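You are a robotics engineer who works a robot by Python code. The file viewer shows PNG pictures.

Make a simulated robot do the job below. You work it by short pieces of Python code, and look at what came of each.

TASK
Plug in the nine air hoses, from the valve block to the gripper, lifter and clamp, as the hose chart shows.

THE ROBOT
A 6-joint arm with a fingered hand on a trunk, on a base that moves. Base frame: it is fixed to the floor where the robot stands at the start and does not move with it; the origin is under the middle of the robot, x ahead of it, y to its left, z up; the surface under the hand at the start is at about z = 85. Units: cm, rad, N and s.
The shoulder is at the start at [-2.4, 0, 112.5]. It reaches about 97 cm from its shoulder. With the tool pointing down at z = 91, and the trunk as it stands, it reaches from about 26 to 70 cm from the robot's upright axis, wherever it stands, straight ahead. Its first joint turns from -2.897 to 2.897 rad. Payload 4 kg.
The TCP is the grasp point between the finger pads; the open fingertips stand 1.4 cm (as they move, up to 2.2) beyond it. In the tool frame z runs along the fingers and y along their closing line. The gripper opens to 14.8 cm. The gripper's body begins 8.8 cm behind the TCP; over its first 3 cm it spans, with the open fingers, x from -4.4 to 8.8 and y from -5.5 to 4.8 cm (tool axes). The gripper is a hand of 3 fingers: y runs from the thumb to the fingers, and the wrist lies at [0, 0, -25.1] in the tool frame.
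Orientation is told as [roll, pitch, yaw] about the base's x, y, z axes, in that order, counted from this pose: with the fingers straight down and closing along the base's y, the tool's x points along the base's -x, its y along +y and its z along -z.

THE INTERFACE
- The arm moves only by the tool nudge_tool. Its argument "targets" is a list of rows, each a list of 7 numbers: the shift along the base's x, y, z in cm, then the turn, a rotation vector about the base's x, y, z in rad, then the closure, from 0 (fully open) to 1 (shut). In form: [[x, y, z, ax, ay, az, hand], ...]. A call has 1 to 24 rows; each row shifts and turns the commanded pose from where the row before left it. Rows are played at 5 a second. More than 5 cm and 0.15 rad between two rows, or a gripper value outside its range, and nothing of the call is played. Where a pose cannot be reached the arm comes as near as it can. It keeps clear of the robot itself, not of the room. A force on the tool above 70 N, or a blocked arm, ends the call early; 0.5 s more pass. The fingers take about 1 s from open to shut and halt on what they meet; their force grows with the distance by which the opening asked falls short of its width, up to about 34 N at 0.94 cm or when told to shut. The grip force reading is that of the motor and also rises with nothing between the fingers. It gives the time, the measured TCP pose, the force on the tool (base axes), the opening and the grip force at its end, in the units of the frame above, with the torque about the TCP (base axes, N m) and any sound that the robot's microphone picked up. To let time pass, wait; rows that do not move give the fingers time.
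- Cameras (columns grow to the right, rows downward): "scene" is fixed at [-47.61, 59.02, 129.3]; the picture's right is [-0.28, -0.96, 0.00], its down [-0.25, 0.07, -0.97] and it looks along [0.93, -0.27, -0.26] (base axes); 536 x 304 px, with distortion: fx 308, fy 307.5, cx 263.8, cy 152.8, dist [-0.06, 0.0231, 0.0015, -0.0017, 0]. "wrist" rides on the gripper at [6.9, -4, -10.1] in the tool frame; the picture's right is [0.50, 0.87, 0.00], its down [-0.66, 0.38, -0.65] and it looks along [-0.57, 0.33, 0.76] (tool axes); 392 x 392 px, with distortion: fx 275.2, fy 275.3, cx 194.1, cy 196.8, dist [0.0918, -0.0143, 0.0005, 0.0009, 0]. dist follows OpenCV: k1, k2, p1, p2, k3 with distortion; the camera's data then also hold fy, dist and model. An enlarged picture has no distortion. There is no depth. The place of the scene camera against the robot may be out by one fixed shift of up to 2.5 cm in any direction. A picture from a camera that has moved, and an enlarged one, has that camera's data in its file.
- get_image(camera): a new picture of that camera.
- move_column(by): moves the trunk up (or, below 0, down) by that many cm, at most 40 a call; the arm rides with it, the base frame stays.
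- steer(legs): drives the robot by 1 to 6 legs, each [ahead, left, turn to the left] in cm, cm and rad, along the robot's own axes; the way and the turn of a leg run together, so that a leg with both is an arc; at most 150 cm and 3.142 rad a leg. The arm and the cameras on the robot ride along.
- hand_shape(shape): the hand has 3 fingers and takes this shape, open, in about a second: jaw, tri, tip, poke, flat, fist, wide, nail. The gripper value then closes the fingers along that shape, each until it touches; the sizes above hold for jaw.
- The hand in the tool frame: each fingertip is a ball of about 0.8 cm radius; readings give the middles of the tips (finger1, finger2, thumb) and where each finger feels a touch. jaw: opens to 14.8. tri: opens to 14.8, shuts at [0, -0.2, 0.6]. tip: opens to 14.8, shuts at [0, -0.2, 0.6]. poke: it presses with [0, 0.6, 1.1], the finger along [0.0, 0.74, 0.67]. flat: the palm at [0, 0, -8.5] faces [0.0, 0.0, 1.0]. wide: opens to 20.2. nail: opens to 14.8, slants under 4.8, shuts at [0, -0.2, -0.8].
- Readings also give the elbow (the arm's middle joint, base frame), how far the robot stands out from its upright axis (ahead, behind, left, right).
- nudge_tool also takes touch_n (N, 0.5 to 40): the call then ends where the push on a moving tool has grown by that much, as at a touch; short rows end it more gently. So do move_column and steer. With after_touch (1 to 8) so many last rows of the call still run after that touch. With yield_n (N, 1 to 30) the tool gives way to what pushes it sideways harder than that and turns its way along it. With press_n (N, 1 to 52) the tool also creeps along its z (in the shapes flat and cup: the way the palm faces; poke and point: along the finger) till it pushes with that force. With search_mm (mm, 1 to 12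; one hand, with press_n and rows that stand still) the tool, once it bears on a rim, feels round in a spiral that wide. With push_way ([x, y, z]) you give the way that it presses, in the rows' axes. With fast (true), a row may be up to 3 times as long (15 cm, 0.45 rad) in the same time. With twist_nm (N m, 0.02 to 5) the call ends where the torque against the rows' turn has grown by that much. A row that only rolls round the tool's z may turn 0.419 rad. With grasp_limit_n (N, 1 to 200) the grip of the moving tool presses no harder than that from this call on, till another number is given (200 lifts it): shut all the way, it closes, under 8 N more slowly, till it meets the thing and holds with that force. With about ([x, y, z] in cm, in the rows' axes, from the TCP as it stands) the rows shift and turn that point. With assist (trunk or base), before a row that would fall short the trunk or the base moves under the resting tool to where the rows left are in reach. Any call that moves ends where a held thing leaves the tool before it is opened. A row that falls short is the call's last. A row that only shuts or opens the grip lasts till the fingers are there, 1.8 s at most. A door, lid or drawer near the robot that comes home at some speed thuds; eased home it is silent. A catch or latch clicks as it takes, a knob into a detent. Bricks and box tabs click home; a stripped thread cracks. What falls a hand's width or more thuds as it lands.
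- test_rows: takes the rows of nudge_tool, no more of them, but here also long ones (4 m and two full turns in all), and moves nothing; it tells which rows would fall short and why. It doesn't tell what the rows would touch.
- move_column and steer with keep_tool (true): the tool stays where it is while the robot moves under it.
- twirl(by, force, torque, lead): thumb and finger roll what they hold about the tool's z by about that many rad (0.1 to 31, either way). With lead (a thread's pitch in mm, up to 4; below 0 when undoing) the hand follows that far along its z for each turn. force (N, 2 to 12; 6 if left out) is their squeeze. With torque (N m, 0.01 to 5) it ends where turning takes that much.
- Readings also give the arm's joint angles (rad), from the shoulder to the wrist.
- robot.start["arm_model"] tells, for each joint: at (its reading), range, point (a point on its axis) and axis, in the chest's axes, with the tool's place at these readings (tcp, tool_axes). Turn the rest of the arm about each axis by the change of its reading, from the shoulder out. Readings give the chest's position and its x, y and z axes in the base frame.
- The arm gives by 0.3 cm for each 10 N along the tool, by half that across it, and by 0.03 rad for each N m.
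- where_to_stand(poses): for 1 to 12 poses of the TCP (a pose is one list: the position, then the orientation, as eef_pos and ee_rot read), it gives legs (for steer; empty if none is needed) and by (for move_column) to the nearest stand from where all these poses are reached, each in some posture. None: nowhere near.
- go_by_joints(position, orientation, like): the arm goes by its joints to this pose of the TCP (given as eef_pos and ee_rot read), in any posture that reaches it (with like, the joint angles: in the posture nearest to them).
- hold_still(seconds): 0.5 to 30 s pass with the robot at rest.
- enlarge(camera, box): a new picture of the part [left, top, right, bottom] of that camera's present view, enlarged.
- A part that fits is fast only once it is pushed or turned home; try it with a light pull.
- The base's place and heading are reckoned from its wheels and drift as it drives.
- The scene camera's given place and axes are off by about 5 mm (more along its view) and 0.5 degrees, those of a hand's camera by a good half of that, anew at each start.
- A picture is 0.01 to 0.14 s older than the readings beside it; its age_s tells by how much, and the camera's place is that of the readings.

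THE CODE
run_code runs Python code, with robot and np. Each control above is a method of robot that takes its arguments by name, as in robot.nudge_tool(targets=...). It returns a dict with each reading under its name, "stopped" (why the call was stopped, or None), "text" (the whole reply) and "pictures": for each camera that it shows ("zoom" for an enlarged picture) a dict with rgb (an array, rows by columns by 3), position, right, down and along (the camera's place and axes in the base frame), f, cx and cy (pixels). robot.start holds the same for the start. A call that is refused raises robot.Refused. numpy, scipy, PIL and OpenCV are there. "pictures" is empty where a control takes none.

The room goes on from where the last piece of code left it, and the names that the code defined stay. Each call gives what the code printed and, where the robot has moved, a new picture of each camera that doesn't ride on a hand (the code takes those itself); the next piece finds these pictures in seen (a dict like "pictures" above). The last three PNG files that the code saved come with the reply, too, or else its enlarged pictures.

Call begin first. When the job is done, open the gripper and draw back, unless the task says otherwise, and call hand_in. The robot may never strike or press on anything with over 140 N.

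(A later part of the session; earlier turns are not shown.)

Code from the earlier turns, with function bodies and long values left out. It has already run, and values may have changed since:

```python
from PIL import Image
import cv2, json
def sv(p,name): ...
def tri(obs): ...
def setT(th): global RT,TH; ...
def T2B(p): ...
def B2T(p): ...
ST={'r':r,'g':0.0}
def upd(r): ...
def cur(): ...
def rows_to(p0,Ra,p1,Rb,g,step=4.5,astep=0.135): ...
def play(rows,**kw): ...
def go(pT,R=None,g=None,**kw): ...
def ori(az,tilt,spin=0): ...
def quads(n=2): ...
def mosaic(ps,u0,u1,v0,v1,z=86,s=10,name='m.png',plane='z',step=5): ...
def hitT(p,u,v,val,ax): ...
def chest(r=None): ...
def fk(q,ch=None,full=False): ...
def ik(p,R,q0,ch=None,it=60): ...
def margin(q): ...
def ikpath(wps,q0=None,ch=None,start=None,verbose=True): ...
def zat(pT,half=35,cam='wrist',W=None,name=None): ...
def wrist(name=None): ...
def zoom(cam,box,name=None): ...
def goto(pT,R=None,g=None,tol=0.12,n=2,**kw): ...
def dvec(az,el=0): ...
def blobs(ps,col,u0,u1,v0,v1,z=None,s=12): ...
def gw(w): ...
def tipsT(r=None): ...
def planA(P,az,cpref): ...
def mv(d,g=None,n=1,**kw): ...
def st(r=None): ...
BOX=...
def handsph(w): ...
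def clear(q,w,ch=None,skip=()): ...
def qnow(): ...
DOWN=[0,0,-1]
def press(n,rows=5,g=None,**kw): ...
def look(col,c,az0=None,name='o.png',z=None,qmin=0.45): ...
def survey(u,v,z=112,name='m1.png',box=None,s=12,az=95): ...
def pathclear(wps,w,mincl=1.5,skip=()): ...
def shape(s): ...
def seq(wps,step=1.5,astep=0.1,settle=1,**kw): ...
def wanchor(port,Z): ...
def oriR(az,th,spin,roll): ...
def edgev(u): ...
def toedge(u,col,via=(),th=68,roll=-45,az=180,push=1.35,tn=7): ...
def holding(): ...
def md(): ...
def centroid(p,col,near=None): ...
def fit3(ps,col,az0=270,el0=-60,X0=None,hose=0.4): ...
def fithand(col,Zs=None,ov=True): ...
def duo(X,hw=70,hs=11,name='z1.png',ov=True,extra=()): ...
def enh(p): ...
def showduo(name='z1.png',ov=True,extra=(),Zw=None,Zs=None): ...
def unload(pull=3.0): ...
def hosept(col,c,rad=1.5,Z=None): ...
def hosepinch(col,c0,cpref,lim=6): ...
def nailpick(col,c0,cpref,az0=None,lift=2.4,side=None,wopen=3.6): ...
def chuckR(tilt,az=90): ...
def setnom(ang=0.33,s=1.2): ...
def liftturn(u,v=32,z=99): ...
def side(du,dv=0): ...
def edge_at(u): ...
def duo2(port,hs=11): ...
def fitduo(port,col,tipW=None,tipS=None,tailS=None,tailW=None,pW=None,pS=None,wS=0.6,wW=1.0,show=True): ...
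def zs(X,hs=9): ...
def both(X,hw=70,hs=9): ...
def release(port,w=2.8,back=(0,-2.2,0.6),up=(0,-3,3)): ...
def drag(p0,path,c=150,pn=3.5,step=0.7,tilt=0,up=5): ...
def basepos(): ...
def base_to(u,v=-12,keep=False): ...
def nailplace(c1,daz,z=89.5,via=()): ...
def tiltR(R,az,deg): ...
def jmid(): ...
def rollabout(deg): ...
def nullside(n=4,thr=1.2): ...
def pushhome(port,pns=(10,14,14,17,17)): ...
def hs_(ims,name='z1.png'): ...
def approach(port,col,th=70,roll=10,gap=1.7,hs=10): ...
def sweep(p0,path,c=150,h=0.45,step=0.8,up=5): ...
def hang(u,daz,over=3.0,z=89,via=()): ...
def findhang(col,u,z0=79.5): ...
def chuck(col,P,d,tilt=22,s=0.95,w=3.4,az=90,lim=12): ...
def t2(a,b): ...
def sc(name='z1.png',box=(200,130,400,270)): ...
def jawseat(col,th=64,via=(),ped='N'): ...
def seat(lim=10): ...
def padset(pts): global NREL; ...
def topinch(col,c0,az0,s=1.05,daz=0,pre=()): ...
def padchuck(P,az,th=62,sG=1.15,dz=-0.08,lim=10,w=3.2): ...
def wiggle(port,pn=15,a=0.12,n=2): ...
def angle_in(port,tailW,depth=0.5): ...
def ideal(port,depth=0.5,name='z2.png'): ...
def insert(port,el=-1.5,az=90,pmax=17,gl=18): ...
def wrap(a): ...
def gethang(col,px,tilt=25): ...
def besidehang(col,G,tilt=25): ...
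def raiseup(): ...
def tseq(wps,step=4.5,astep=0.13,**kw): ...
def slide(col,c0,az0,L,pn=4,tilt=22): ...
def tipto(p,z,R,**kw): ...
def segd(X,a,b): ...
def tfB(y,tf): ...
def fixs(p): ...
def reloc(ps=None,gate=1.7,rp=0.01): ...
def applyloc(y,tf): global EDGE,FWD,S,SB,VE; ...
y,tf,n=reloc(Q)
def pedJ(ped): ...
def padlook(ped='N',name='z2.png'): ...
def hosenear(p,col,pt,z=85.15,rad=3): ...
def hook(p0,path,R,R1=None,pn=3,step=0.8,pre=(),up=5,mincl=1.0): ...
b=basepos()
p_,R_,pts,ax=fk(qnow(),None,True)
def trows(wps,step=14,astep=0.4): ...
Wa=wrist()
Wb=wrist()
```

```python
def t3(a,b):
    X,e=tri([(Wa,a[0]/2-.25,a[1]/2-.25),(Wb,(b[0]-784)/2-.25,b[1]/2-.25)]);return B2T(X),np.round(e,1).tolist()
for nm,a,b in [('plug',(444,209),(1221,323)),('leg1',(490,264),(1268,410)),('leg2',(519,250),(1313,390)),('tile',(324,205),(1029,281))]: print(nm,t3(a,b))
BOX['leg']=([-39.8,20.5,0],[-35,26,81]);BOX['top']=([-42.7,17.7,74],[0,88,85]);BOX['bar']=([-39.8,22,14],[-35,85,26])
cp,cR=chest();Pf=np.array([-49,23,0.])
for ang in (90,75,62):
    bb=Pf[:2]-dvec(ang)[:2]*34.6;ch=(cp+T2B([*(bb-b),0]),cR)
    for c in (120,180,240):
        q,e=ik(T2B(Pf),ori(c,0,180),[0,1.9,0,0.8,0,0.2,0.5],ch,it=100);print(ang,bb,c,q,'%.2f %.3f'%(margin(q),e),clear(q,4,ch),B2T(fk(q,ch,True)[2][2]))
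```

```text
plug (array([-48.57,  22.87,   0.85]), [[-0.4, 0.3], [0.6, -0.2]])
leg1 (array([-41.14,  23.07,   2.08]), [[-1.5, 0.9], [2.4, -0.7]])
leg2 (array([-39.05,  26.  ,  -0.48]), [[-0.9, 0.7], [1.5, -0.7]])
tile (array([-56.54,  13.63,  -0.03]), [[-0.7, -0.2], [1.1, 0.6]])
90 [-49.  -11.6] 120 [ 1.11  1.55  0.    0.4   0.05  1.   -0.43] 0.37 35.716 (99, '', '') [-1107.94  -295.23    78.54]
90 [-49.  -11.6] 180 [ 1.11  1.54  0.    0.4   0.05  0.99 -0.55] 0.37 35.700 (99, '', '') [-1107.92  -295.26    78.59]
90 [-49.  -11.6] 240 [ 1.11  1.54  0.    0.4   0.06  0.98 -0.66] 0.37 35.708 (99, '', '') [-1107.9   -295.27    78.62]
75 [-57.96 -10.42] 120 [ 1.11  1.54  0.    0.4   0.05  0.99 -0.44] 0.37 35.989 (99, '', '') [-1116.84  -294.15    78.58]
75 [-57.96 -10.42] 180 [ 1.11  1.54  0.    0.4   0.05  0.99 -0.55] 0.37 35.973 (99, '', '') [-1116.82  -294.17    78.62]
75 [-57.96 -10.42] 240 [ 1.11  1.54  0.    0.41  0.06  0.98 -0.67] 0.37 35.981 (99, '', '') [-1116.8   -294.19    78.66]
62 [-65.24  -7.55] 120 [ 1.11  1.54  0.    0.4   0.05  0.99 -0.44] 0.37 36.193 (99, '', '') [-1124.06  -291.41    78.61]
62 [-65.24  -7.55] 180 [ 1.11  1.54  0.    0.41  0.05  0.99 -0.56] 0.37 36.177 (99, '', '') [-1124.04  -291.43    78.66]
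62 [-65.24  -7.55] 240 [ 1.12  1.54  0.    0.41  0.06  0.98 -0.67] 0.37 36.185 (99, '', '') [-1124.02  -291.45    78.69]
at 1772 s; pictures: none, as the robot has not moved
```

```python
b=basepos();Pf=np.array([-48.6,22.9,0.]);BOX['leg']=([-39.6,21.3,0],[-35,26,81])
for ang in (90,75,62,45):
    bb=Pf[:2]-dvec(ang)[:2]*34.6;ch=(cp+T2B([*(bb-b),0]),cR)
    for c in (150,):
        q,e=ik(T2B(Pf),ori(c,0,180),[0,1.9,0,0.8,0,0.2,0.5],ch,it=100);print(ang,bb,c,q,'%.2f %.3f'%(margin(q),e),clear(q,4,ch),[B2T(x) for x in fk(q,ch,True)[2][2:5]])
print(np.round(hitT(Wa,90,178,4,2),1),b)
Z=zat(Pf+[0,0,0.7],36,W=Wb);mosaic([Wb,Z],-56,-40,15,31,z=0.73,s=36,name='m1.png',step=2)
```

```text
90 [-48.6 -11.7] 150 [0.02 2.02 0.   0.69 0.03 0.18 1.03] 0.04 0.000 (3.3, 'bar', 'wrist') [array([-48.66,  12.96,  58.39]), array([-48.67,  18.69,  48.19]), array([-48.59,  22.9 ,  25.07])]
75 [-57.56 -10.52] 150 [0.2  2.03 0.   0.7  0.27 0.18 0.61] 0.03 0.000 (3.3, 'bar', 'wrist') [array([-51.82,  13.53,  58.39]), array([-50.39,  19.04,  48.18]), array([-48.59,  22.9 ,  25.07])]
62 [-64.84  -7.65] 150 [0.36 2.04 0.   0.7  0.48 0.19 0.25] 0.02 0.000 (3.3, 'bar', 'wrist') [array([-54.3 ,  14.85,  58.41]), array([-51.7 ,  19.86,  48.16]), array([-48.59,  22.9 ,  25.07])]
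45 [-73.07  -1.57] 150 [ 0.57  2.07  0.    0.72 -2.4  -0.2   2.93] -0.01 0.000 (3.3, 'bar', 'wrist') [array([-56.82,  17.57,  58.43]), array([-52.95,  21.51,  48.12]), array([-48.61,  22.9 ,  25.07])]
[-55.2 -10.    4. ] [-63.08 -17.68]
at 1772 s; pictures: m1.png
```

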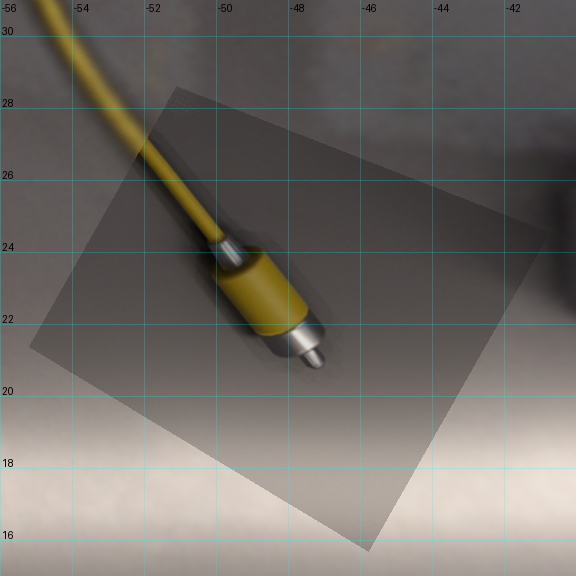

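```python
Pf=np.array([-48.7,22.7,0.]);bb=Pf[:2]-dvec(82)[:2]*34.4
r=tseq([(np.array([-55,26,16.]),ori(170,0,180))]);mv([0,0,0],g=gw(7),n=3)
base_to(bb[0],bb[1],keep=True);print(np.linalg.norm(basepos()-Pf[:2]),B2T(cur()[0]),qnow())
wps=[(Pf+[-1.5,1,9],ori(190,0,180)),(Pf+[0,0,5.5],ori(200,0,180))];print(ikpath(wps),pathclear(wps,7));r=tseq(wps,step=2,settle=3)
P,az=look('yellow',Pf[:2],305,name='z1.png',z=0.73);print(np.linalg.norm(basepos()-P[:2]))
```

```text
base [-56.16 -13.84] 0.875 None
37.289750727915994 [-54.71  26.06  15.58] [0.06 1.5  0.   1.36 0.45 0.04 0.23]
  q [ 0.14  1.7   0.    1.14  0.54  0.07 -0.29] margin 0.36 err 0.000 minq6 0.04 elbow [-51.95  18.1   68.34] wrist [-50.19  23.7   34.07]
  q [ 0.17  1.82  0.    0.98  0.39  0.11 -0.34] margin 0.24 err 0.000 minq6 0.04 elbow [-51.04  15.7   64.55] wrist [-48.69  22.7   30.57]
(array([ 0.17,  1.82,  0.  ,  0.98,  0.39,  0.11, -0.34]), np.float64(0.23970393968553516), np.float64(4.385418602471273e-05), np.float64(0.04309739023765198)) (2.64, 'leg', 'pip')
plug yellow [-49.44  23.62   0.73] az -51.4 q 0.98
38.06865800338518
at 1780 s; pictures: scene, z1.png
```

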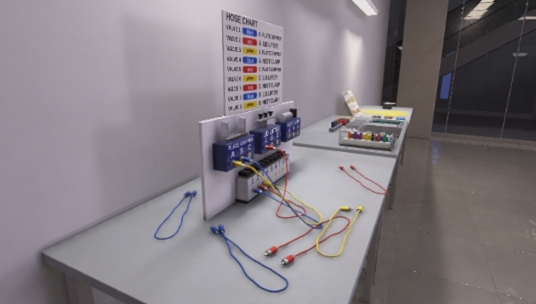

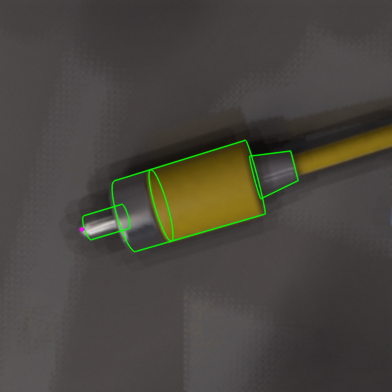

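```python
r=mv([-0.5,-2.0,2.5],n=3);bb=basepos()+dvec(80)[:2]*2.7;base_to(bb[0],bb[1]);print(np.linalg.norm(basepos()-Pf[:2]),qnow())
R=ori(215,0,180);r=tseq([(Pf+[0,0.3,5.5],R)],step=1.5,settle=3)
P,az=look('yellow',Pf[:2],305,name=None,z=0.73);ims=[ST['ov']]
X,c=planA(P,az,218);X[2]=0;R=ori(c,0,180);print(X,c,np.linalg.norm(basepos()-X[:2]))
print(ikpath([(X+[0,0,3],R),(X+[0,0,-0.3],R)]),trows([(X+[0,0,3],R),(X+[0,0,1],R),(X,R),(X-[0,0,0.4],R)]))
go(X+[0,0,3],R,g=gw(3.6));mv([0,0,0],n=3);goto(X+[0,0,1.2],R,tol=0.15);st();ims.append(zoom('wrist',[100,100,300,300])['rgb']);hs_(ims)
```

```text
base [-55.45 -11.08] 0.881 None
34.44851617685756 [ 0.17  1.74  0.    1.16  1.45  0.04 -1.41]
plug yellow [-49.38  23.65   0.73] az -51.5 q 0.99
[-48.88  22.31   0.  ] 218.53756349572723 34.021093005489654
  q [ 0.17  1.89  0.    0.96  0.66  0.07 -0.94] margin 0.17 err 0.000 minq6 0.07 elbow [-51.02  16.91  62.35] wrist [-48.88  22.31  28.07]
  q [ 0.17  2.04  0.    0.7   0.24  0.17 -0.52] margin 0.02 err 0.000 minq6 0.07 elbow [-51.44  13.19  58.22] wrist [-48.88  22.31  24.77]
(array([ 0.17,  2.04,  0.  ,  0.7 ,  0.24,  0.17, -0.52]), np.float64(0.020828537885165588), np.float64(3.273683518071593e-05), np.float64(0.06705450632637162)) ('every row is in reach', 4)
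T [-48.99  22.4    1.22] F [-0.02 -0.28  0.4 ] w 3.68 ff 0.1 tips [[2.3, 1.34, -0.83], [-2.3, 1.32, -0.8], [-0.05, -2.6, -0.76]] touch None | None []
at 1786 s; pictures: scene, z1.png
```

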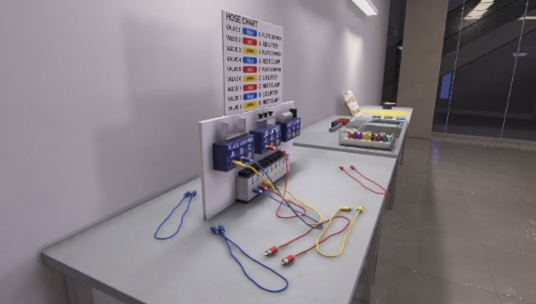

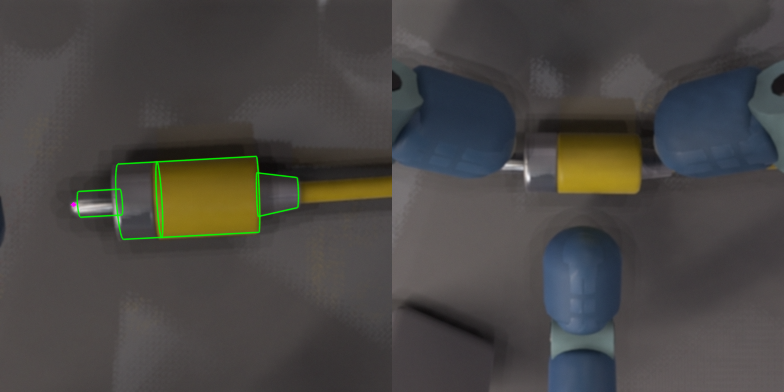

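```python
LIFT=[(X+[0,0.3,3],R),(np.array([-51,25.5,7.]),R),(np.array([-55,29,13.]),R),(np.array([-56,33,30.]),R),(np.array([-56,33,68.]),R)]
print(ikpath(LIFT),pathclear(LIFT,2),trows(LIFT))
r=go(X+[0,0,-0.5],R,step=0.2,touch_n=2.5);print('touch z',tipsT()[:,2],r.get('touch'))
r=press(3,rows=4);print(tipsT()[:,2],r.get('touch'),qnow())
r=press(3,rows=10,g=1.0,grasp_limit_n=6)
r=mv([0,0.2,2.4],n=3);st();sv(zoom('wrist',[100,100,300,300]),'z1.png')
```

```text
q [ 0.17  1.89  0.    0.94  0.57  0.08 -0.85] margin 0.17 err 0.000 minq6 0.08 elbow [-51.05  16.87  62.29] wrist [-48.88  22.61  28.07]
  q [ 0.12  1.76  0.    1.08  0.48  0.06 -0.72] margin 0.17 err 0.000 minq6 0.06 elbow [-52.51  19.86  66.34] wrist [-50.99  25.5   32.07]
  q [ 0.04  1.58  0.    1.25  0.15  0.07 -0.31] margin 0.17 err 0.000 minq6 0.06 elbow [-55.41  22.88  72.29] wrist [-54.99  29.    38.07]
  q [ 0.03  1.13  0.    1.64  0.05  0.12 -0.2 ] margin 0.17 err 0.000 minq6 0.06 elbow [-56.16  25.12  88.93] wrist [-55.99  33.    55.07]
  q [ 0.03  0.22  0.    1.98  0.01  0.69 -0.16] margin 0.17 err 0.000 minq6 0.06 elbow [-56.17   7.95 117.18] wrist [-55.99  33.    93.07]
(array([ 0.03,  0.22,  0.  ,  1.98,  0.01,  0.69, -0.16]), np.float64(0.16678611726699444), np.float64(3.788886775459411e-05), np.float64(0.05890531046471259)) (3.64, 'top', 'upper') ('every row is in reach', 8)
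STOPPED stopped in row 9: the force on the tool changed by as much as was asked; the commanded pose now lies on the row's line, as far along as the tool got
touch z [0.91 0.9  0.85] [[1.75, 1.15, 0.03], None, None]
[0.83 0.74 0.77] [[1.92, 0.98, 0.03], None, None] [ 0.16  2.02  0.    0.73  0.24  0.15 -0.51]
T [-48.85  22.36   2.24] F [-0.12  0.29  0.6 ] w 1.75 ff 6.7 tips [[1.22, 0.72, -1.0], [-1.52, 0.67, -0.94], [0.03, -1.59, -0.92]] touch [[0.86, 0.76, -0.89], [-0.86, 0.53, -0.9], [-0.29, -1.24, -0.92]] | None []
at 1794 s; pictures: scene, z1.png
```

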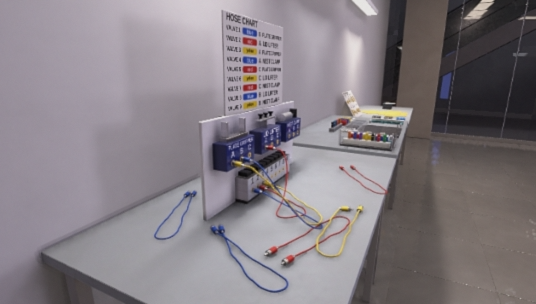

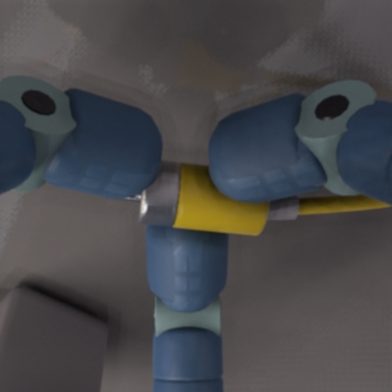

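```python
r=seq(LIFT[1:3],step=2,astep=0.1,settle=0)
if holding(): r=seq(LIFT[3:],step=3.5,astep=0.1,settle=0)
st();ims=[zoom('wrist',[100,100,300,300])['rgb']]
if holding():
    r=upd(robot.move_column(by=31));st();ims+=[zoom('wrist',[100,100,300,300])['rgb'],wrist()['rgb']]
hs_(ims);print(B2T(chest()[0]),qnow())
```

```text
T [-55.95  33.1   68.21] F [-0.57 -0.11 -0.5 ] w 1.73 ff 5.9 tips [[1.21, 0.65, -0.86], [-1.43, 0.77, -0.86], [0.03, -1.59, -0.92]] touch [[0.9, 0.73, -0.7], [-0.88, 0.44, -0.86], [-0.15, -1.28, -0.87]] | None []
T [-55.78  33.14  98.78] F [ 0.81  0.45 -0.9 ] w 1.73 ff 5.9 tips [[1.21, 0.65, -0.86], [-1.43, 0.77, -0.86], [0.03, -1.59, -0.92]] touch [[0.67, 0.76, -0.78], [-0.88, 0.51, -0.96], [-0.17, -1.29, -0.87]] | None []
[-55.8  -14.63 117.14] [ 0.03  0.4   0.    2.    0.01  0.67 -0.15]
at 1807 s; pictures: scene, z1.png
```

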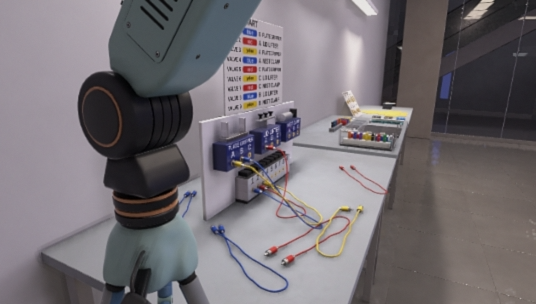

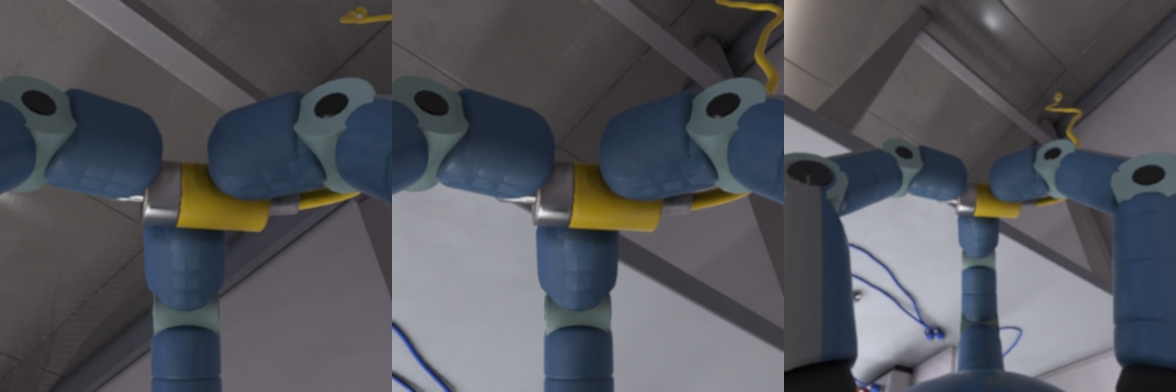

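```python
for k in('leg','top','bar'): BOX.pop(k)
r=tseq([(np.array([-56,28,100.]),ori(268,0,180))],step=2,astep=0.12);
if holding(): base_to(-56,-33)
if holding(): base_to(68,-33)
st();print(qnow());b=basepos()
HI=[(np.array([b[0],b[1]+38,125.]),ori(90,0,0)),(np.array([b[0],b[1]+37,142.]),ori(90,12,0)),(np.array([b[0],b[1]+37,154.]),ori(90,26,0))];print(ikpath(HI),trows(HI))
hs_([zoom('wrist',[100,100,300,300])['rgb'],wrist()['rgb']])
```

```text
base [-56.87 -32.94] 0.878 None
base [ 67.3  -33.24] 0.879 None
T [ 66.82   5.62 100.17] F [ 0.75 -0.4  -0.6 ] w 1.72 ff 5.6 tips [[1.25, 0.6, -0.94], [-1.33, 0.71, -0.9], [-0.06, -1.63, -0.87]] touch [[0.79, 0.81, -0.75], [-0.78, 0.54, -0.83], [-0.23, -1.23, -0.93]] | None []
[ 0.03  0.27  0.    2.17  0.01  0.62 -1.02]
  q [ 0.04 -0.06  0.    1.79  0.    1.34 -1.05] margin 0.41 err 0.000 minq6 0.70 elbow [ 67.13 -29.74 154.38] wrist [ 67.31   4.76 150.07]
  q [ 0.04 -0.17  0.    1.44  0.    1.6  -1.05] margin 0.41 err 0.000 minq6 0.70 elbow [ 67.1  -34.11 154.61] wrist [ 67.31  -1.45 166.52]
  q [ 0.04 -0.18  0.    1.11  0.01  1.69 -1.05] margin 0.32 err 0.000 minq6 0.70 elbow [ 67.09 -34.21 154.61] wrist [ 67.31  -7.23 176.53]
(array([ 0.04, -0.18,  0.  ,  1.11,  0.01,  1.69, -1.05]), np.float64(0.31737601980403385), np.float64(1.067319927958933e-05), np.float64(0.7007750250653987)) ('every row is in reach', 5)
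at 1824 s; pictures: scene, z1.png
```

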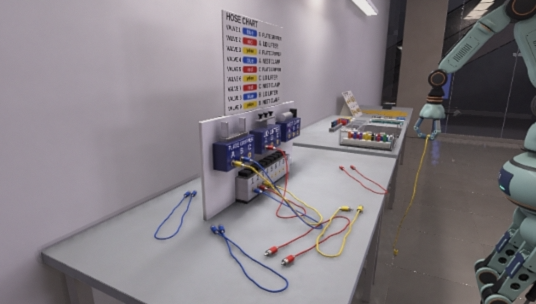

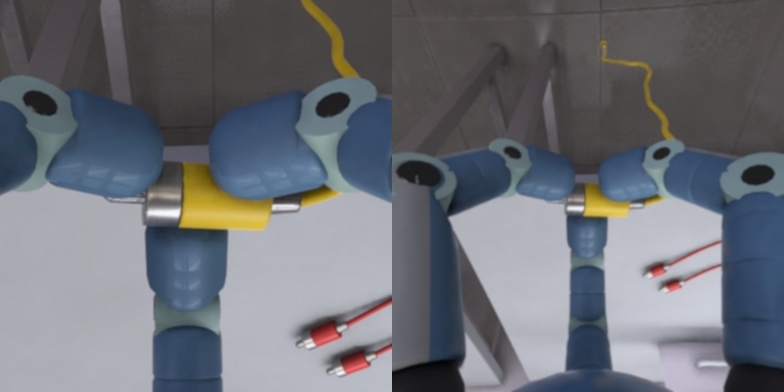

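```python
HI=[(np.array([b[0],b[1]+39,125.]),ori(90,0,0)),(np.array([b[0],b[1]+40,142.]),ori(90,12,0)),(np.array([b[0],b[1]+43,154.5]),ori(90,30,0))];print(ikpath(HI))
r=tseq(HI,step=2.5,astep=0.06,settle=5);st()
a=sc(None,(300,0,536,230))['rgb'];hs_([a,zoom('wrist',[100,100,300,300])['rgb'],wrist()['rgb']])
```

```text
q [ 0.04 -0.03  0.    1.76  0.    1.34 -1.05] margin 0.42 err 0.000 minq6 0.70 elbow [ 67.13 -28.75 154.26] wrist [ 67.31   5.76 150.07]
  q [ 0.04 -0.09  0.    1.35  0.    1.6  -1.05] margin 0.40 err 0.000 minq6 0.70 elbow [ 67.12 -31.07 154.5 ] wrist [ 67.31   1.55 166.52]
  q [ 0.04 -0.06  0.    0.99  0.01  1.62 -1.05] margin 0.39 err 0.000 minq6 0.70 elbow [ 67.13 -29.84 154.39] wrist [ 67.31  -2.77 176.21]
(array([ 0.04, -0.06,  0.  ,  0.99,  0.01,  1.62, -1.05]), np.float64(0.390899803238707), np.float64(7.519934014749372e-06), np.float64(0.7020581616141011))
T [ 67.14   9.72 154.42] F [-0.15 -0.28 -0.37] w 1.72 ff 5.7 tips [[1.25, 0.6, -0.94], [-1.33, 0.71, -0.9], [-0.06, -1.63, -0.87]] touch [[0.82, 0.83, -0.71], [-0.84, 0.47, -0.96], [-0.21, -1.32, -1.01]] | None []
at 1833 s; pictures: scene, z1.png
```

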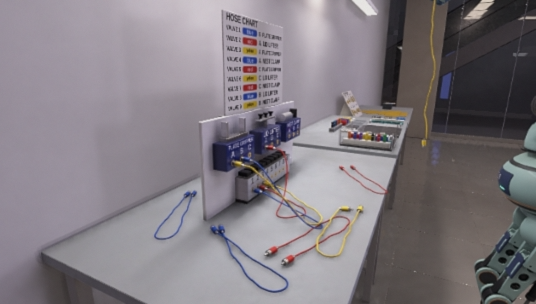

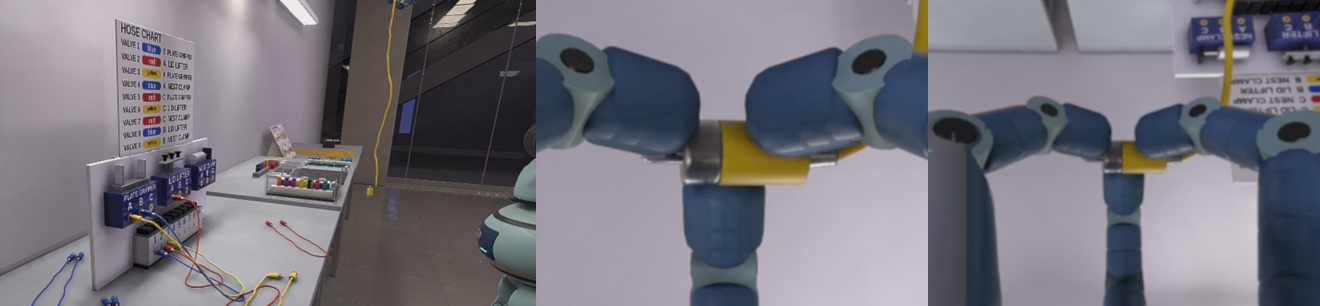

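```python
Sx=fixs(robot.get_image(camera='scene')['pictures']['scene']);print(hitT(Sx,424,147,62,0))
base_to(72,-8);r=mv([0,0,0],n=5);st();a=sc(None,(290,0,490,230))['rgb']
X0=B2T(cur()[0])
r=tseq([(X0+[0,3,-7],ori(90,24,0))],step=1.0,astep=0.04,settle=2);b_=sc(None,(290,0,490,230))['rgb']
hs_([a,b_]);st()
```

```text
[62.    6.51 97.82]
base [71.24 -8.17] 0.888 None
T [ 71.49  34.76 154.56] F [ 0.29 -0.1  -0.53] w 1.69 ff 5.7 tips [[1.19, 0.63, -0.91], [-1.33, 0.71, -0.9], [-0.06, -1.63, -0.87]] touch [[0.82, 0.77, -0.58], [-0.81, 0.45, -0.86], [-0.3, -1.28, -0.98]] | None []
T [ 71.39  37.77 147.34] F [-0.58 -0.07 -0.16] w 1.69 ff 6.1 tips [[1.19, 0.63, -0.91], [-1.33, 0.71, -0.9], [-0.06, -1.63, -0.87]] touch [[0.82, 0.77, -0.62], [-0.79, 0.49, -0.93], [-0.3, -1.39, -0.93]] | None []
at 1841 s; pictures: scene, z1.png
```

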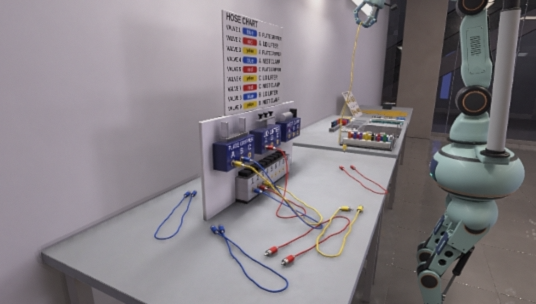

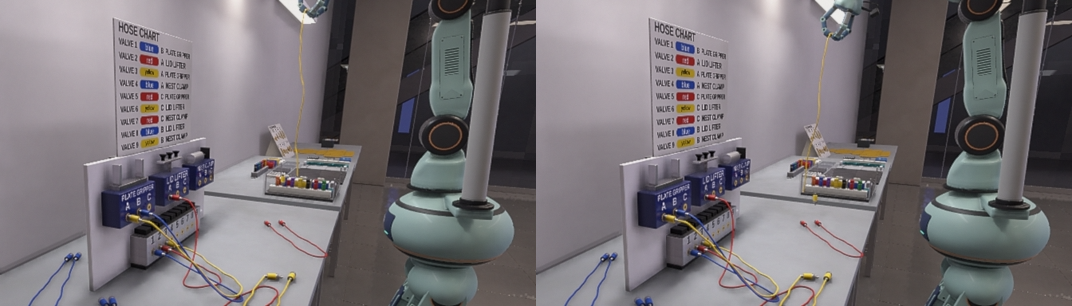

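```python
wps=[(np.array([72,46,143.]),ori(90,26,0)),(np.array([72,47,136.]),ori(90,18,0)),(np.array([71,48,126.]),ori(235,0,180)),(np.array([70,50,116.]),ori(182,0,180))]
print(ikpath(wps));r=tseq(wps,step=1.5,astep=0.09,settle=3);st()
hs_([sc(None,(280,60,420,190))['rgb'],wrist()['rgb']])
```

```text
q [ 0.06  0.15  0.    1.09  0.01  1.39 -1.06] margin 0.52 err 0.000 minq6 1.39 elbow [ 71.58   2.73 152.64] wrist [ 72.01  35.01 165.53]
  q [ 0.05  0.22  0.    1.15  0.01  1.39 -1.06] margin 0.52 err 0.000 minq6 1.39 elbow [ 71.6    5.47 151.63] wrist [ 72.01  39.26 159.84]
  q [ 0.03  0.47  0.    1.03  0.    1.58 -0.43] margin 0.43 err 0.000 minq6 1.39 elbow [ 71.29  13.46 147.12] wrist [ 71.01  48.   151.07]
  q [0.02 0.54 0.   1.2  0.   1.33 0.51] margin 0.43 err 0.000 minq6 1.33 elbow [ 70.89  15.52 145.48] wrist [ 70.01  50.   141.07]
(array([0.02, 0.54, 0.  , 1.2 , 0.  , 1.33, 0.51]), np.float64(0.4320547624590336), np.float64(5.492189891583014e-06), np.float64(1.3341581444339967))
T [ 69.95  49.99 116.23] F [-0.31 -0.15 -0.57] w 1.72 ff 6.0 tips [[1.12, 0.57, -1.08], [-1.33, 0.71, -0.9], [-0.06, -1.63, -0.87]] touch [[0.83, 0.68, -0.81], [-0.96, 0.47, -0.87], [-0.27, -1.34, -1.04]] | None []
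at 1851 s; pictures: scene, z1.png
```

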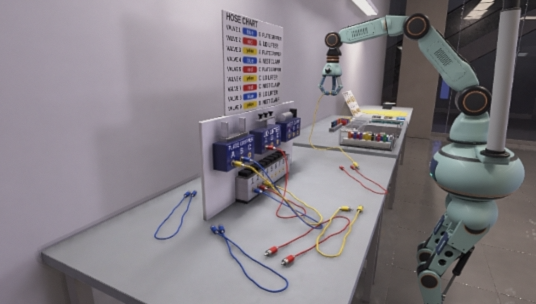

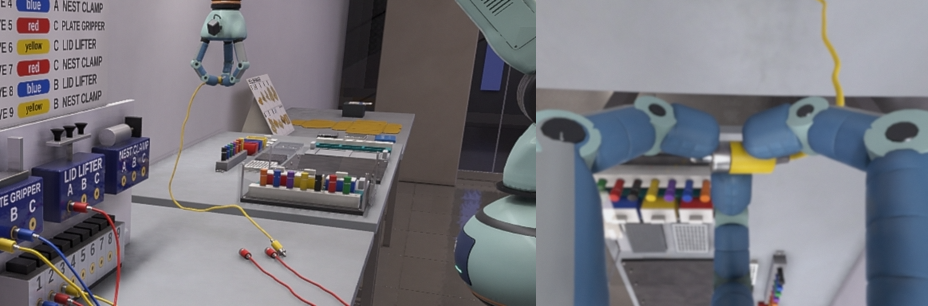

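```python
Z=zs([64,34,85.7],10);c2=hitT(Z,*centroid(Z,'yellow'),85.7,2);print(c2)
ST['held']['c']=182;tg=(min(75,max(68,c2[0]+6.5)),c2[1]+1.5)
r=tseq([(np.array([tg[0],46,102.]),ori(182,0,180))],step=1.8)
r=nailplace(tg,0,z=92,via=[(tg[0],tg[1]+4)])
survey(66,42,z=116,box=(35,95,14,80),s=14,az=92)
```

```text
[60.05 25.94 85.7 ]
STOPPED stopped in row 5: the force on the tool changed by as much as was asked; the commanded pose now lies on the row's line, as far along as the tool got
blue []
red [(53.37, 38.27), (56.43, 34.04)]
yellow [(51.25, 20.58)]
at 1870 s; pictures: scene, m1.png
```

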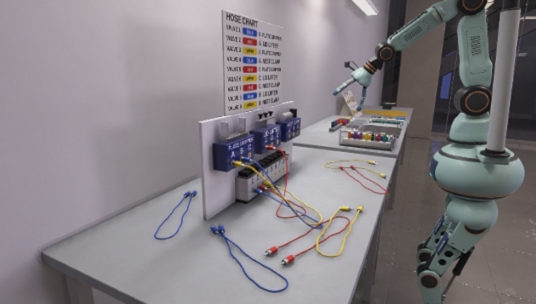

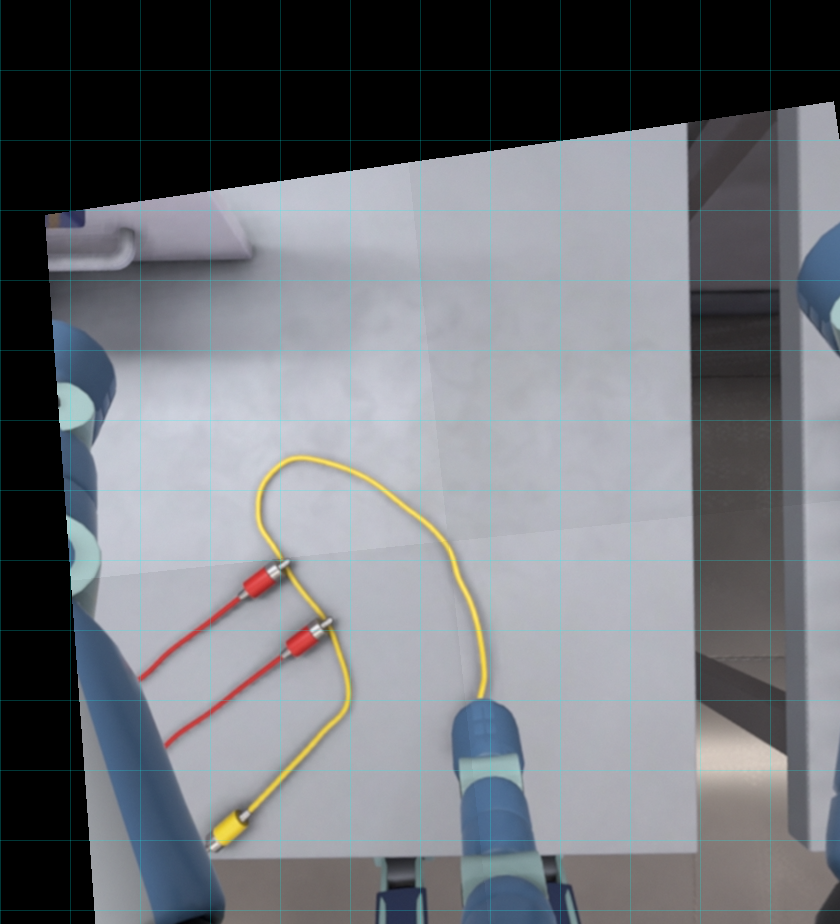

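```python
def pindrag(col,pt,path,head,spin=60,tilt=30,W=None,w=5,pn=4,up=4):
    H,ha=hosenear(W or wrist(),col,np.array(pt,float));R=ori(head,tilt,spin);C,rad,nm=handsph(w);Xr=(C@R.T@RT)[[0,5,10]];k=Xr[:,2].argmin();k=[0,1,2][k]
    X=np.r_[H+dvec(head)[:2]*0.2,86.15]-Xr[k];print(H,ha,k)
    r=go(X+[0,0,1.6],R,g=gw(w),step=4.8,astep=0.145,settle=2)
    e=np.r_[H+dvec(head)[:2]*0.2,0]-tipsT()[k]*[1,1,0]
    r=mv(e+[0,0,-0.9],n=2);r=mv([0,0,-1.3],n=4,touch_n=2.5);r=press(pn,rows=3);print(tipsT()[k],r.get('touch'));a=wrist()['rgb']
    rows=[];p=H
    for q in path:
        q=np.array(q,float);n=int(np.ceil(np.linalg.norm(q-p)/0.8));rows+=[list(T2B([*((q-p)/n),0]))+[0,0,0,ST['g']]]*n;p=q
    r=play(rows,press_n=pn,push_way=DOWN);st();hs_([a,wrist()['rgb']],'z1.png')
    if up: mv([0,0,up],n=2)
pindrag('yellow',(55.5,24.8),[(63,33.5)],315,up=0);sc('z2.png',(300,130,420,210))
```

```text
[55.49 24.81] 46.657429990443944 2
[55.7  24.84 86.43] None
T [57.96 22.64 87.48] F [ 0.94  0.3  -0.3 ] w 5.02 ff 0.1 tips [[2.81, 1.7, -0.68], [-2.78, 1.77, -0.7], [0.02, -3.27, -0.65]] touch None | None []
at 1875 s; pictures: scene, z1.png, z2.png
```

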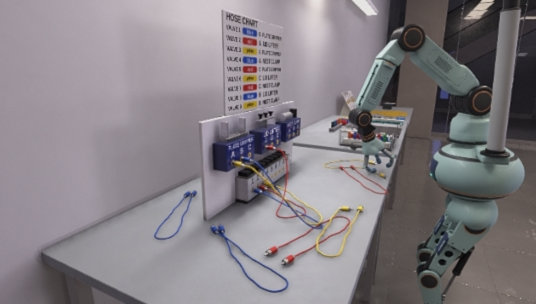

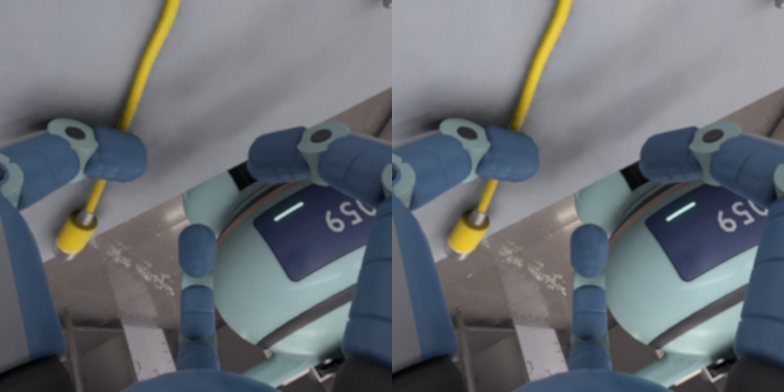

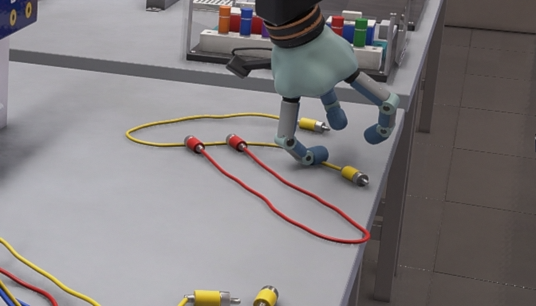

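```python
print(ST['r']['text'][:900])
r=mv([0,0,-1.0],n=4,touch_n=2.5);print(r['stopped']);r=press(4,rows=3);st();print(tipsT()[2],qnow())
if B2T(r['mean force'])[2]>1.5:
    r=play([list(T2B(dvec(49)*0.8))+[0,0,0,ST['g']]]*14,press_n=4,push_way=DOWN);st();print(r['text'][-400:])
sc('z2.png',(300,130,420,210))
```

```text
t: 1875.3
eef_pos: [58.44, -21.37, 87.48]
ee_rot: [0.518, -0.024, -3.074]
force: [0.9, -0.4, -0.3]
moment: [0.02, 0.02, -0.02]
gripper_width: 5.02
finger_force: 0.1
shape: nail
fingertips: [[2.81, 1.7, -0.68], [-2.78, 1.77, -0.7], [0.02, -3.27, -0.65]]
joint angles: [-0.456, 0.752, 0.0, 1.944, -0.194, 0.901, 3.007]
elbow: [55.13, -25.18, 139.85]
out of reach, approached as far as the arm can: row 1 (row 1: joint 6 at its end (1 is at the shoulder); short by 0.8 cm and 0.0 rad)
joints allow a turn about the tool's z of: [0.0, -5.934]
trunk travel left (down, up): [-31.7, 0.0]
robot x, y, heading: [48.03, -53.25, 0.888]
stands out: [47.4, 26.0, 34.2, 26.0]
chest position: [45.88, -56.3, 117.04]
chest axes: [[0.6291, 0.7744, -0.0671], [-0.7762, 0.6305, 0.0], [0.0423, 0.0521, 0.9977]]
STOPPED stopped in row 4: the force on the tool changed by as much as was asked; the commanded pose now lies on the row's line, as far along as the tool got
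stopped in row 4: the force on the tool changed by as much as was asked; the commanded pose now lies on the row's line, as far along as the tool got
T [57.83 22.87 87.07] F [0.26 0.02 2.24] w 5.0 ff 0.1 tips [[2.81, 1.7, -0.68], [-2.78, 1.77, -0.7], [0.06, -3.25, -0.78]] touch [None, None, [0.0, -5.75, -0.77]] | None []
[55.58 25.16 86.15] [-0.45  0.76  0.    1.94 -0.19  0.89  3.01]
T [65.12 31.27 87.25] F [-1.76 -0.88  3.1 ] w 5.0 ff 0.1 tips [[2.81, 1.7, -0.68], [-2.78, 1.77, -0.7], [-0.02, -3.29, -0.73]] touch [None, None, [0.05, -5.7, -0.74]] | None []
t angles: [-0.251, 0.827, 0.0, 1.751, -0.281, 0.99, 2.852]
elbow: [61.33, -25.5, 137.59]
joints allow a turn about the tool's z of: [0.0, -5.76]
trunk travel left (down, up): [-31.7, 0.0]
robot x, y, heading: [48.04, -53.26, 0.888]
stands out: [55.6, 26.0, 34.2, 26.0]
chest position: [45.88, -56.32, 117.04]
chest axes: [[0.6291, 0.7745, -0.067], [-0.7762, 0.6305, 0.0001], [0.0423, 0.0519, 0.9978]]
at 1881 s; pictures: scene, z2.png
```

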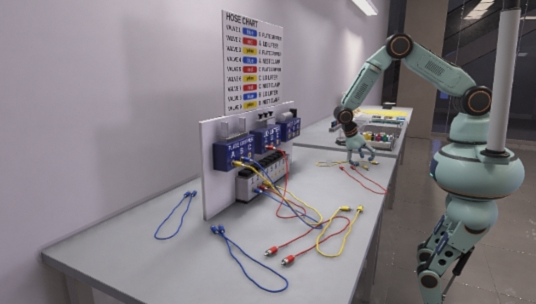

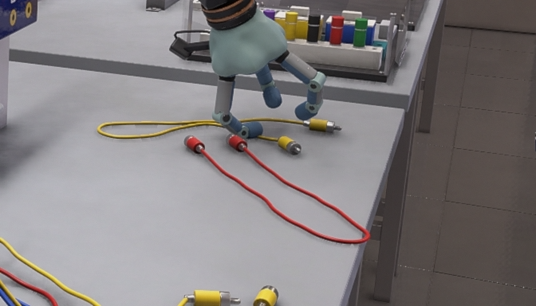

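```python
r=mv([0,0,5],n=3);r=tseq([(np.array([66,36,104.]),ori(100,0,180)),(np.array([64,40,110.]),ori(92,24,178))],settle=2);mv([0,0,0],g=0,n=4)
W=wrist();Q=quads();mosaic(Q,35,90,14,70,z=85.5,s=16,name='m1.png');print(blobs(Q,'yellow',45,85,18,60),blobs(Q,'red',45,85,18,60))
```

```text
[(np.float64(61.15), np.float64(23.56)), (np.float64(66.62), np.float64(22.33))] [(np.float64(53.32), np.float64(38.25)), (np.float64(56.37), np.float64(34.04))]
at 1886 s; pictures: scene, m1.png
```

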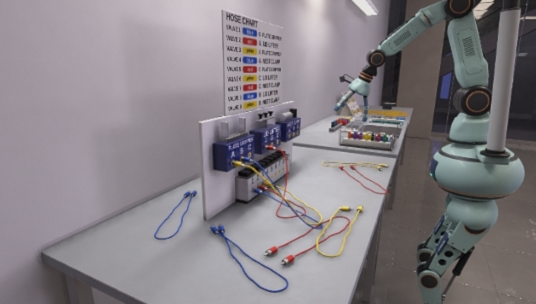

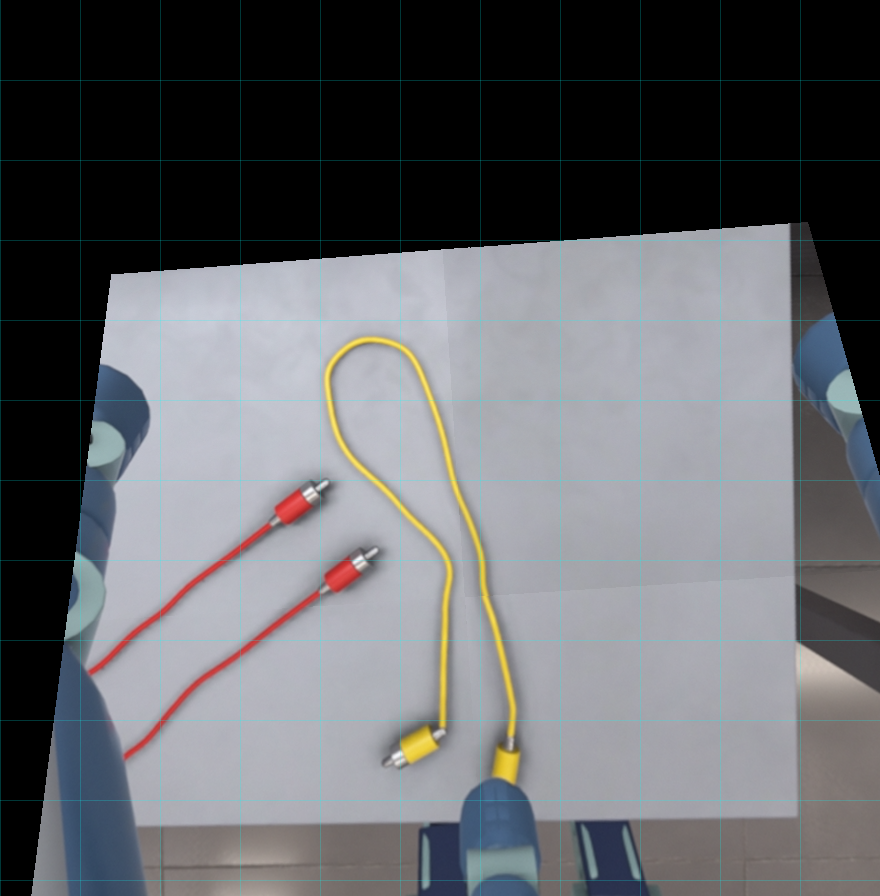

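```python
R=ori(92,22,180);ft=np.array([[2.81,1.7,-0.7],[-2.78,1.77,-0.7],[0,-3.27,-0.7]])@R.T@RT;k=ft[:,2].argmin();X=np.array([58.5,45.8,85.8])-ft[k]
r=go(X+[0,0,1.0],R,g=gw(5),step=4.9,astep=0.145,settle=1)
r=mv([0,0,-1.4],n=4,touch_n=2.5);print(tipsT()[k],r.get('touch'))
rows=[list(T2B([0.25,0.95,0]))+[0,0,0,ST['g']]]*8+[list(T2B([0.4,0.9,0]))+[0,0,0,ST['g']]]*14
r=play(rows,press_n=3,push_way=DOWN);st();sc('z2.png',(280,130,420,210))
```

```text
STOPPED stopped in row 4: the force on the tool changed by as much as was asked; the commanded pose now lies on the row's line, as far along as the tool got
[58.2 45.9 86. ] None
T [65.74 69.53 86.44] F [-1.74 -0.6   1.9 ] w 5.0 ff 0.0 tips [[2.81, 1.66, -0.72], [-2.78, 1.68, -0.71], [0.01, -3.34, -0.71]] touch None | None []
at 1897 s; pictures: scene, z2.png
```

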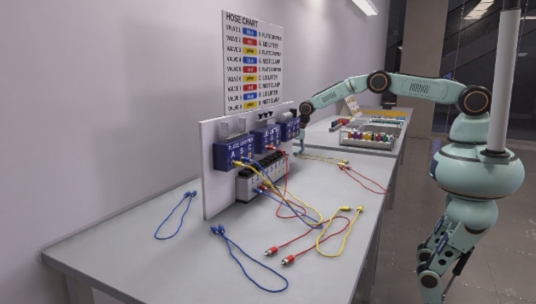

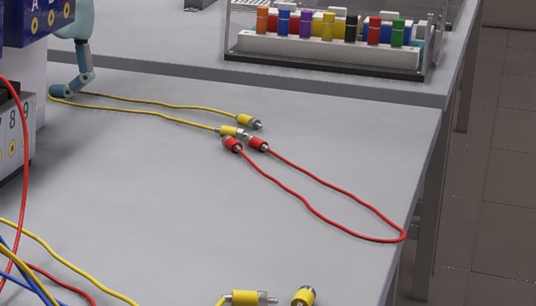

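```python
r=mv([0,-1,6],n=3);r=tseq([(np.array([64,46,113.]),ori(92,32,178))],settle=2);mv([0,0,0],g=0,n=4)
Q=quads();print(blobs(Q,'yellow',45,85,18,60));upd(robot.hold_still(seconds=8))
W=wrist();Q=quads();mosaic(Q,35,90,14,76,z=85.5,s=14,name='m1.png');print(blobs(Q,'yellow',45,85,18,60),blobs(Q,'red',45,85,18,60))
```

```text
[(np.float64(58.38), np.float64(39.97)), (np.float64(64.07), np.float64(39.17))]
[(np.float64(58.38), np.float64(39.97)), (np.float64(64.07), np.float64(39.17))] [(np.float64(53.2), np.float64(38.19)), (np.float64(55.01), np.float64(35.64))]
at 1912 s; pictures: scene, m1.png
```

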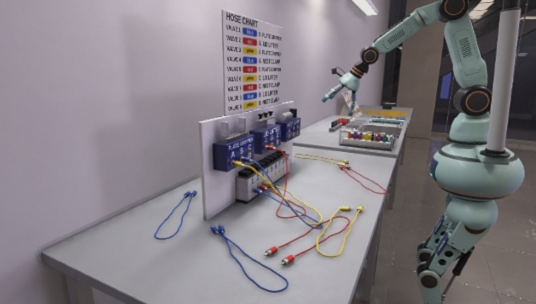

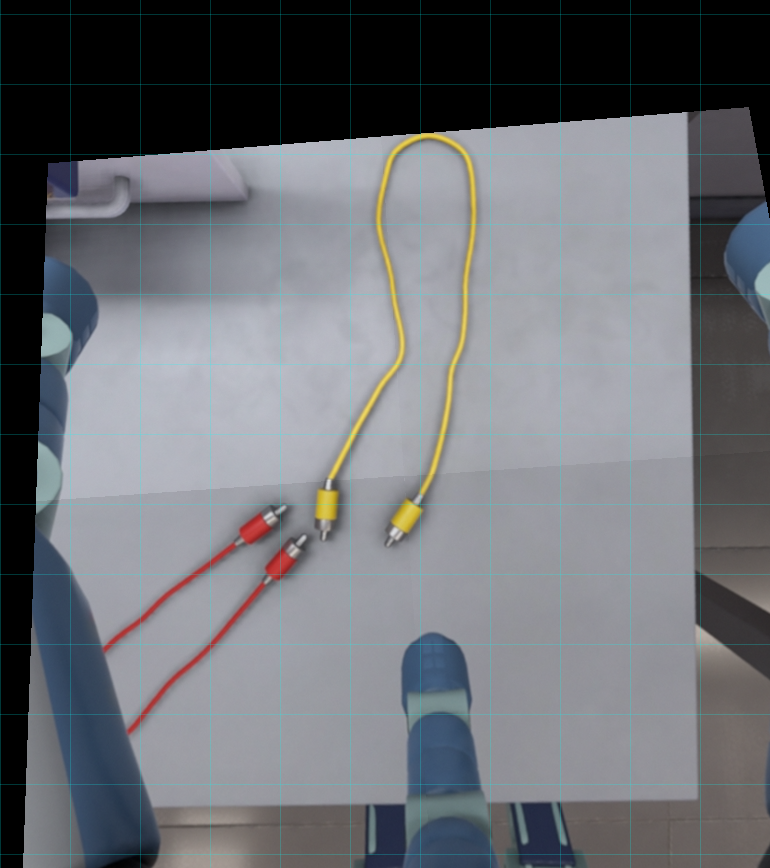

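```python
r=tseq([(np.array([68,34,118.]),ori(92,45,180))]);base_to(-10,-10)
r=tseq([(np.array([16,34,110.]),ori(80,66,185))],settle=3);Q=quads(3);y,tf,n=reloc(Q,gate=2.2,rp=0.04)
if n>=4: applyloc(y*[1,1,0,1],tf)
r=tseq([(np.array([6,38,114.]),ori(85,40,180))]);base_to(-45,-9)
r=tseq([(np.array([-22,42,104.]),ori(85,28,180))],settle=3);W=wrist('z1.png');Q=quads();mosaic(Q,-42,-2,20,66,z=85.4,s=20,name='m1.png');print(blobs(Q,'blue',-25,-5,45,62))
```

```text
base [-9.92 -9.87] 0.89 None
Traceback (most recent call last):
  File "code240", line 2, in <module>
    r=tseq([(np.array([16,34,110.]),ori(80,66,185))],settle=3);Q=quads(3);y,tf,n=reloc(Q,gate=2.2,rp=0.04)
  File "code176", line 6, in tseq
    if not t.startswith('every'): raise Exception(t[:400])
                                  ^^^^^^^^^^^^^^^^^^^^^^^^
Exception: would fall short: row 2 (row 2: joint 3 at its end (1 is at the shoulder); short by 9.1 cm and 0.14 rad; another posture of the arm reaches the last pose; with assist the robot looks for a place from which the rows are in reach)
fingertips at the last pose, as now bent (base frame): [[40.7, 10.2, 112.9], [31.9, 13.6, 102.3], [32.3, 21.6, 114.0]]
at 1921 s; pictures: scene
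```

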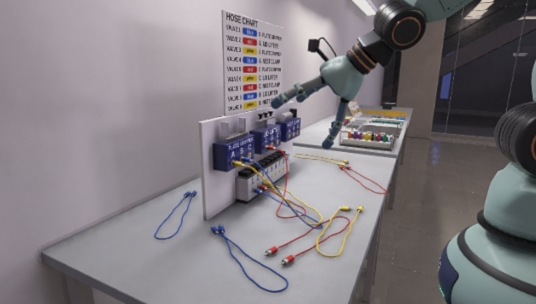

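```python
base_to(-42,-9)
r=tseq([(np.array([-20,42,116.]),ori(92,40,185)),(np.array([8,38,111.]),ori(72,60,190))],settle=3);Q=quads(3);y,tf,n=reloc(Q,gate=2.2,rp=0.04)
if n>=4: applyloc(y*[1,1,0,1],tf)
r=tseq([(np.array([-12,42,113.]),ori(85,35,185)),(np.array([-22,44,104.]),ori(90,22,180))],settle=3);W=wrist('z1.png');Q=quads();mosaic(Q,-42,-2,20,66,z=85.4,s=20,name='m1.png');print(blobs(Q,'blue',-25,-5,45,62))
```

```text
base [-40.71  -8.96] 0.886 None
reloc n 7 shift [-1.75 -0.56  0.08] rot deg 1.20 rms 19.58
TH -40.22 V5 [21.34 56.22 89.12] edge 17.07
[(np.float64(-16.05), np.float64(55.19)), (np.float64(-14.83), np.float64(53.99))]
at 1930 s; pictures: scene, z1.png, m1.png
```

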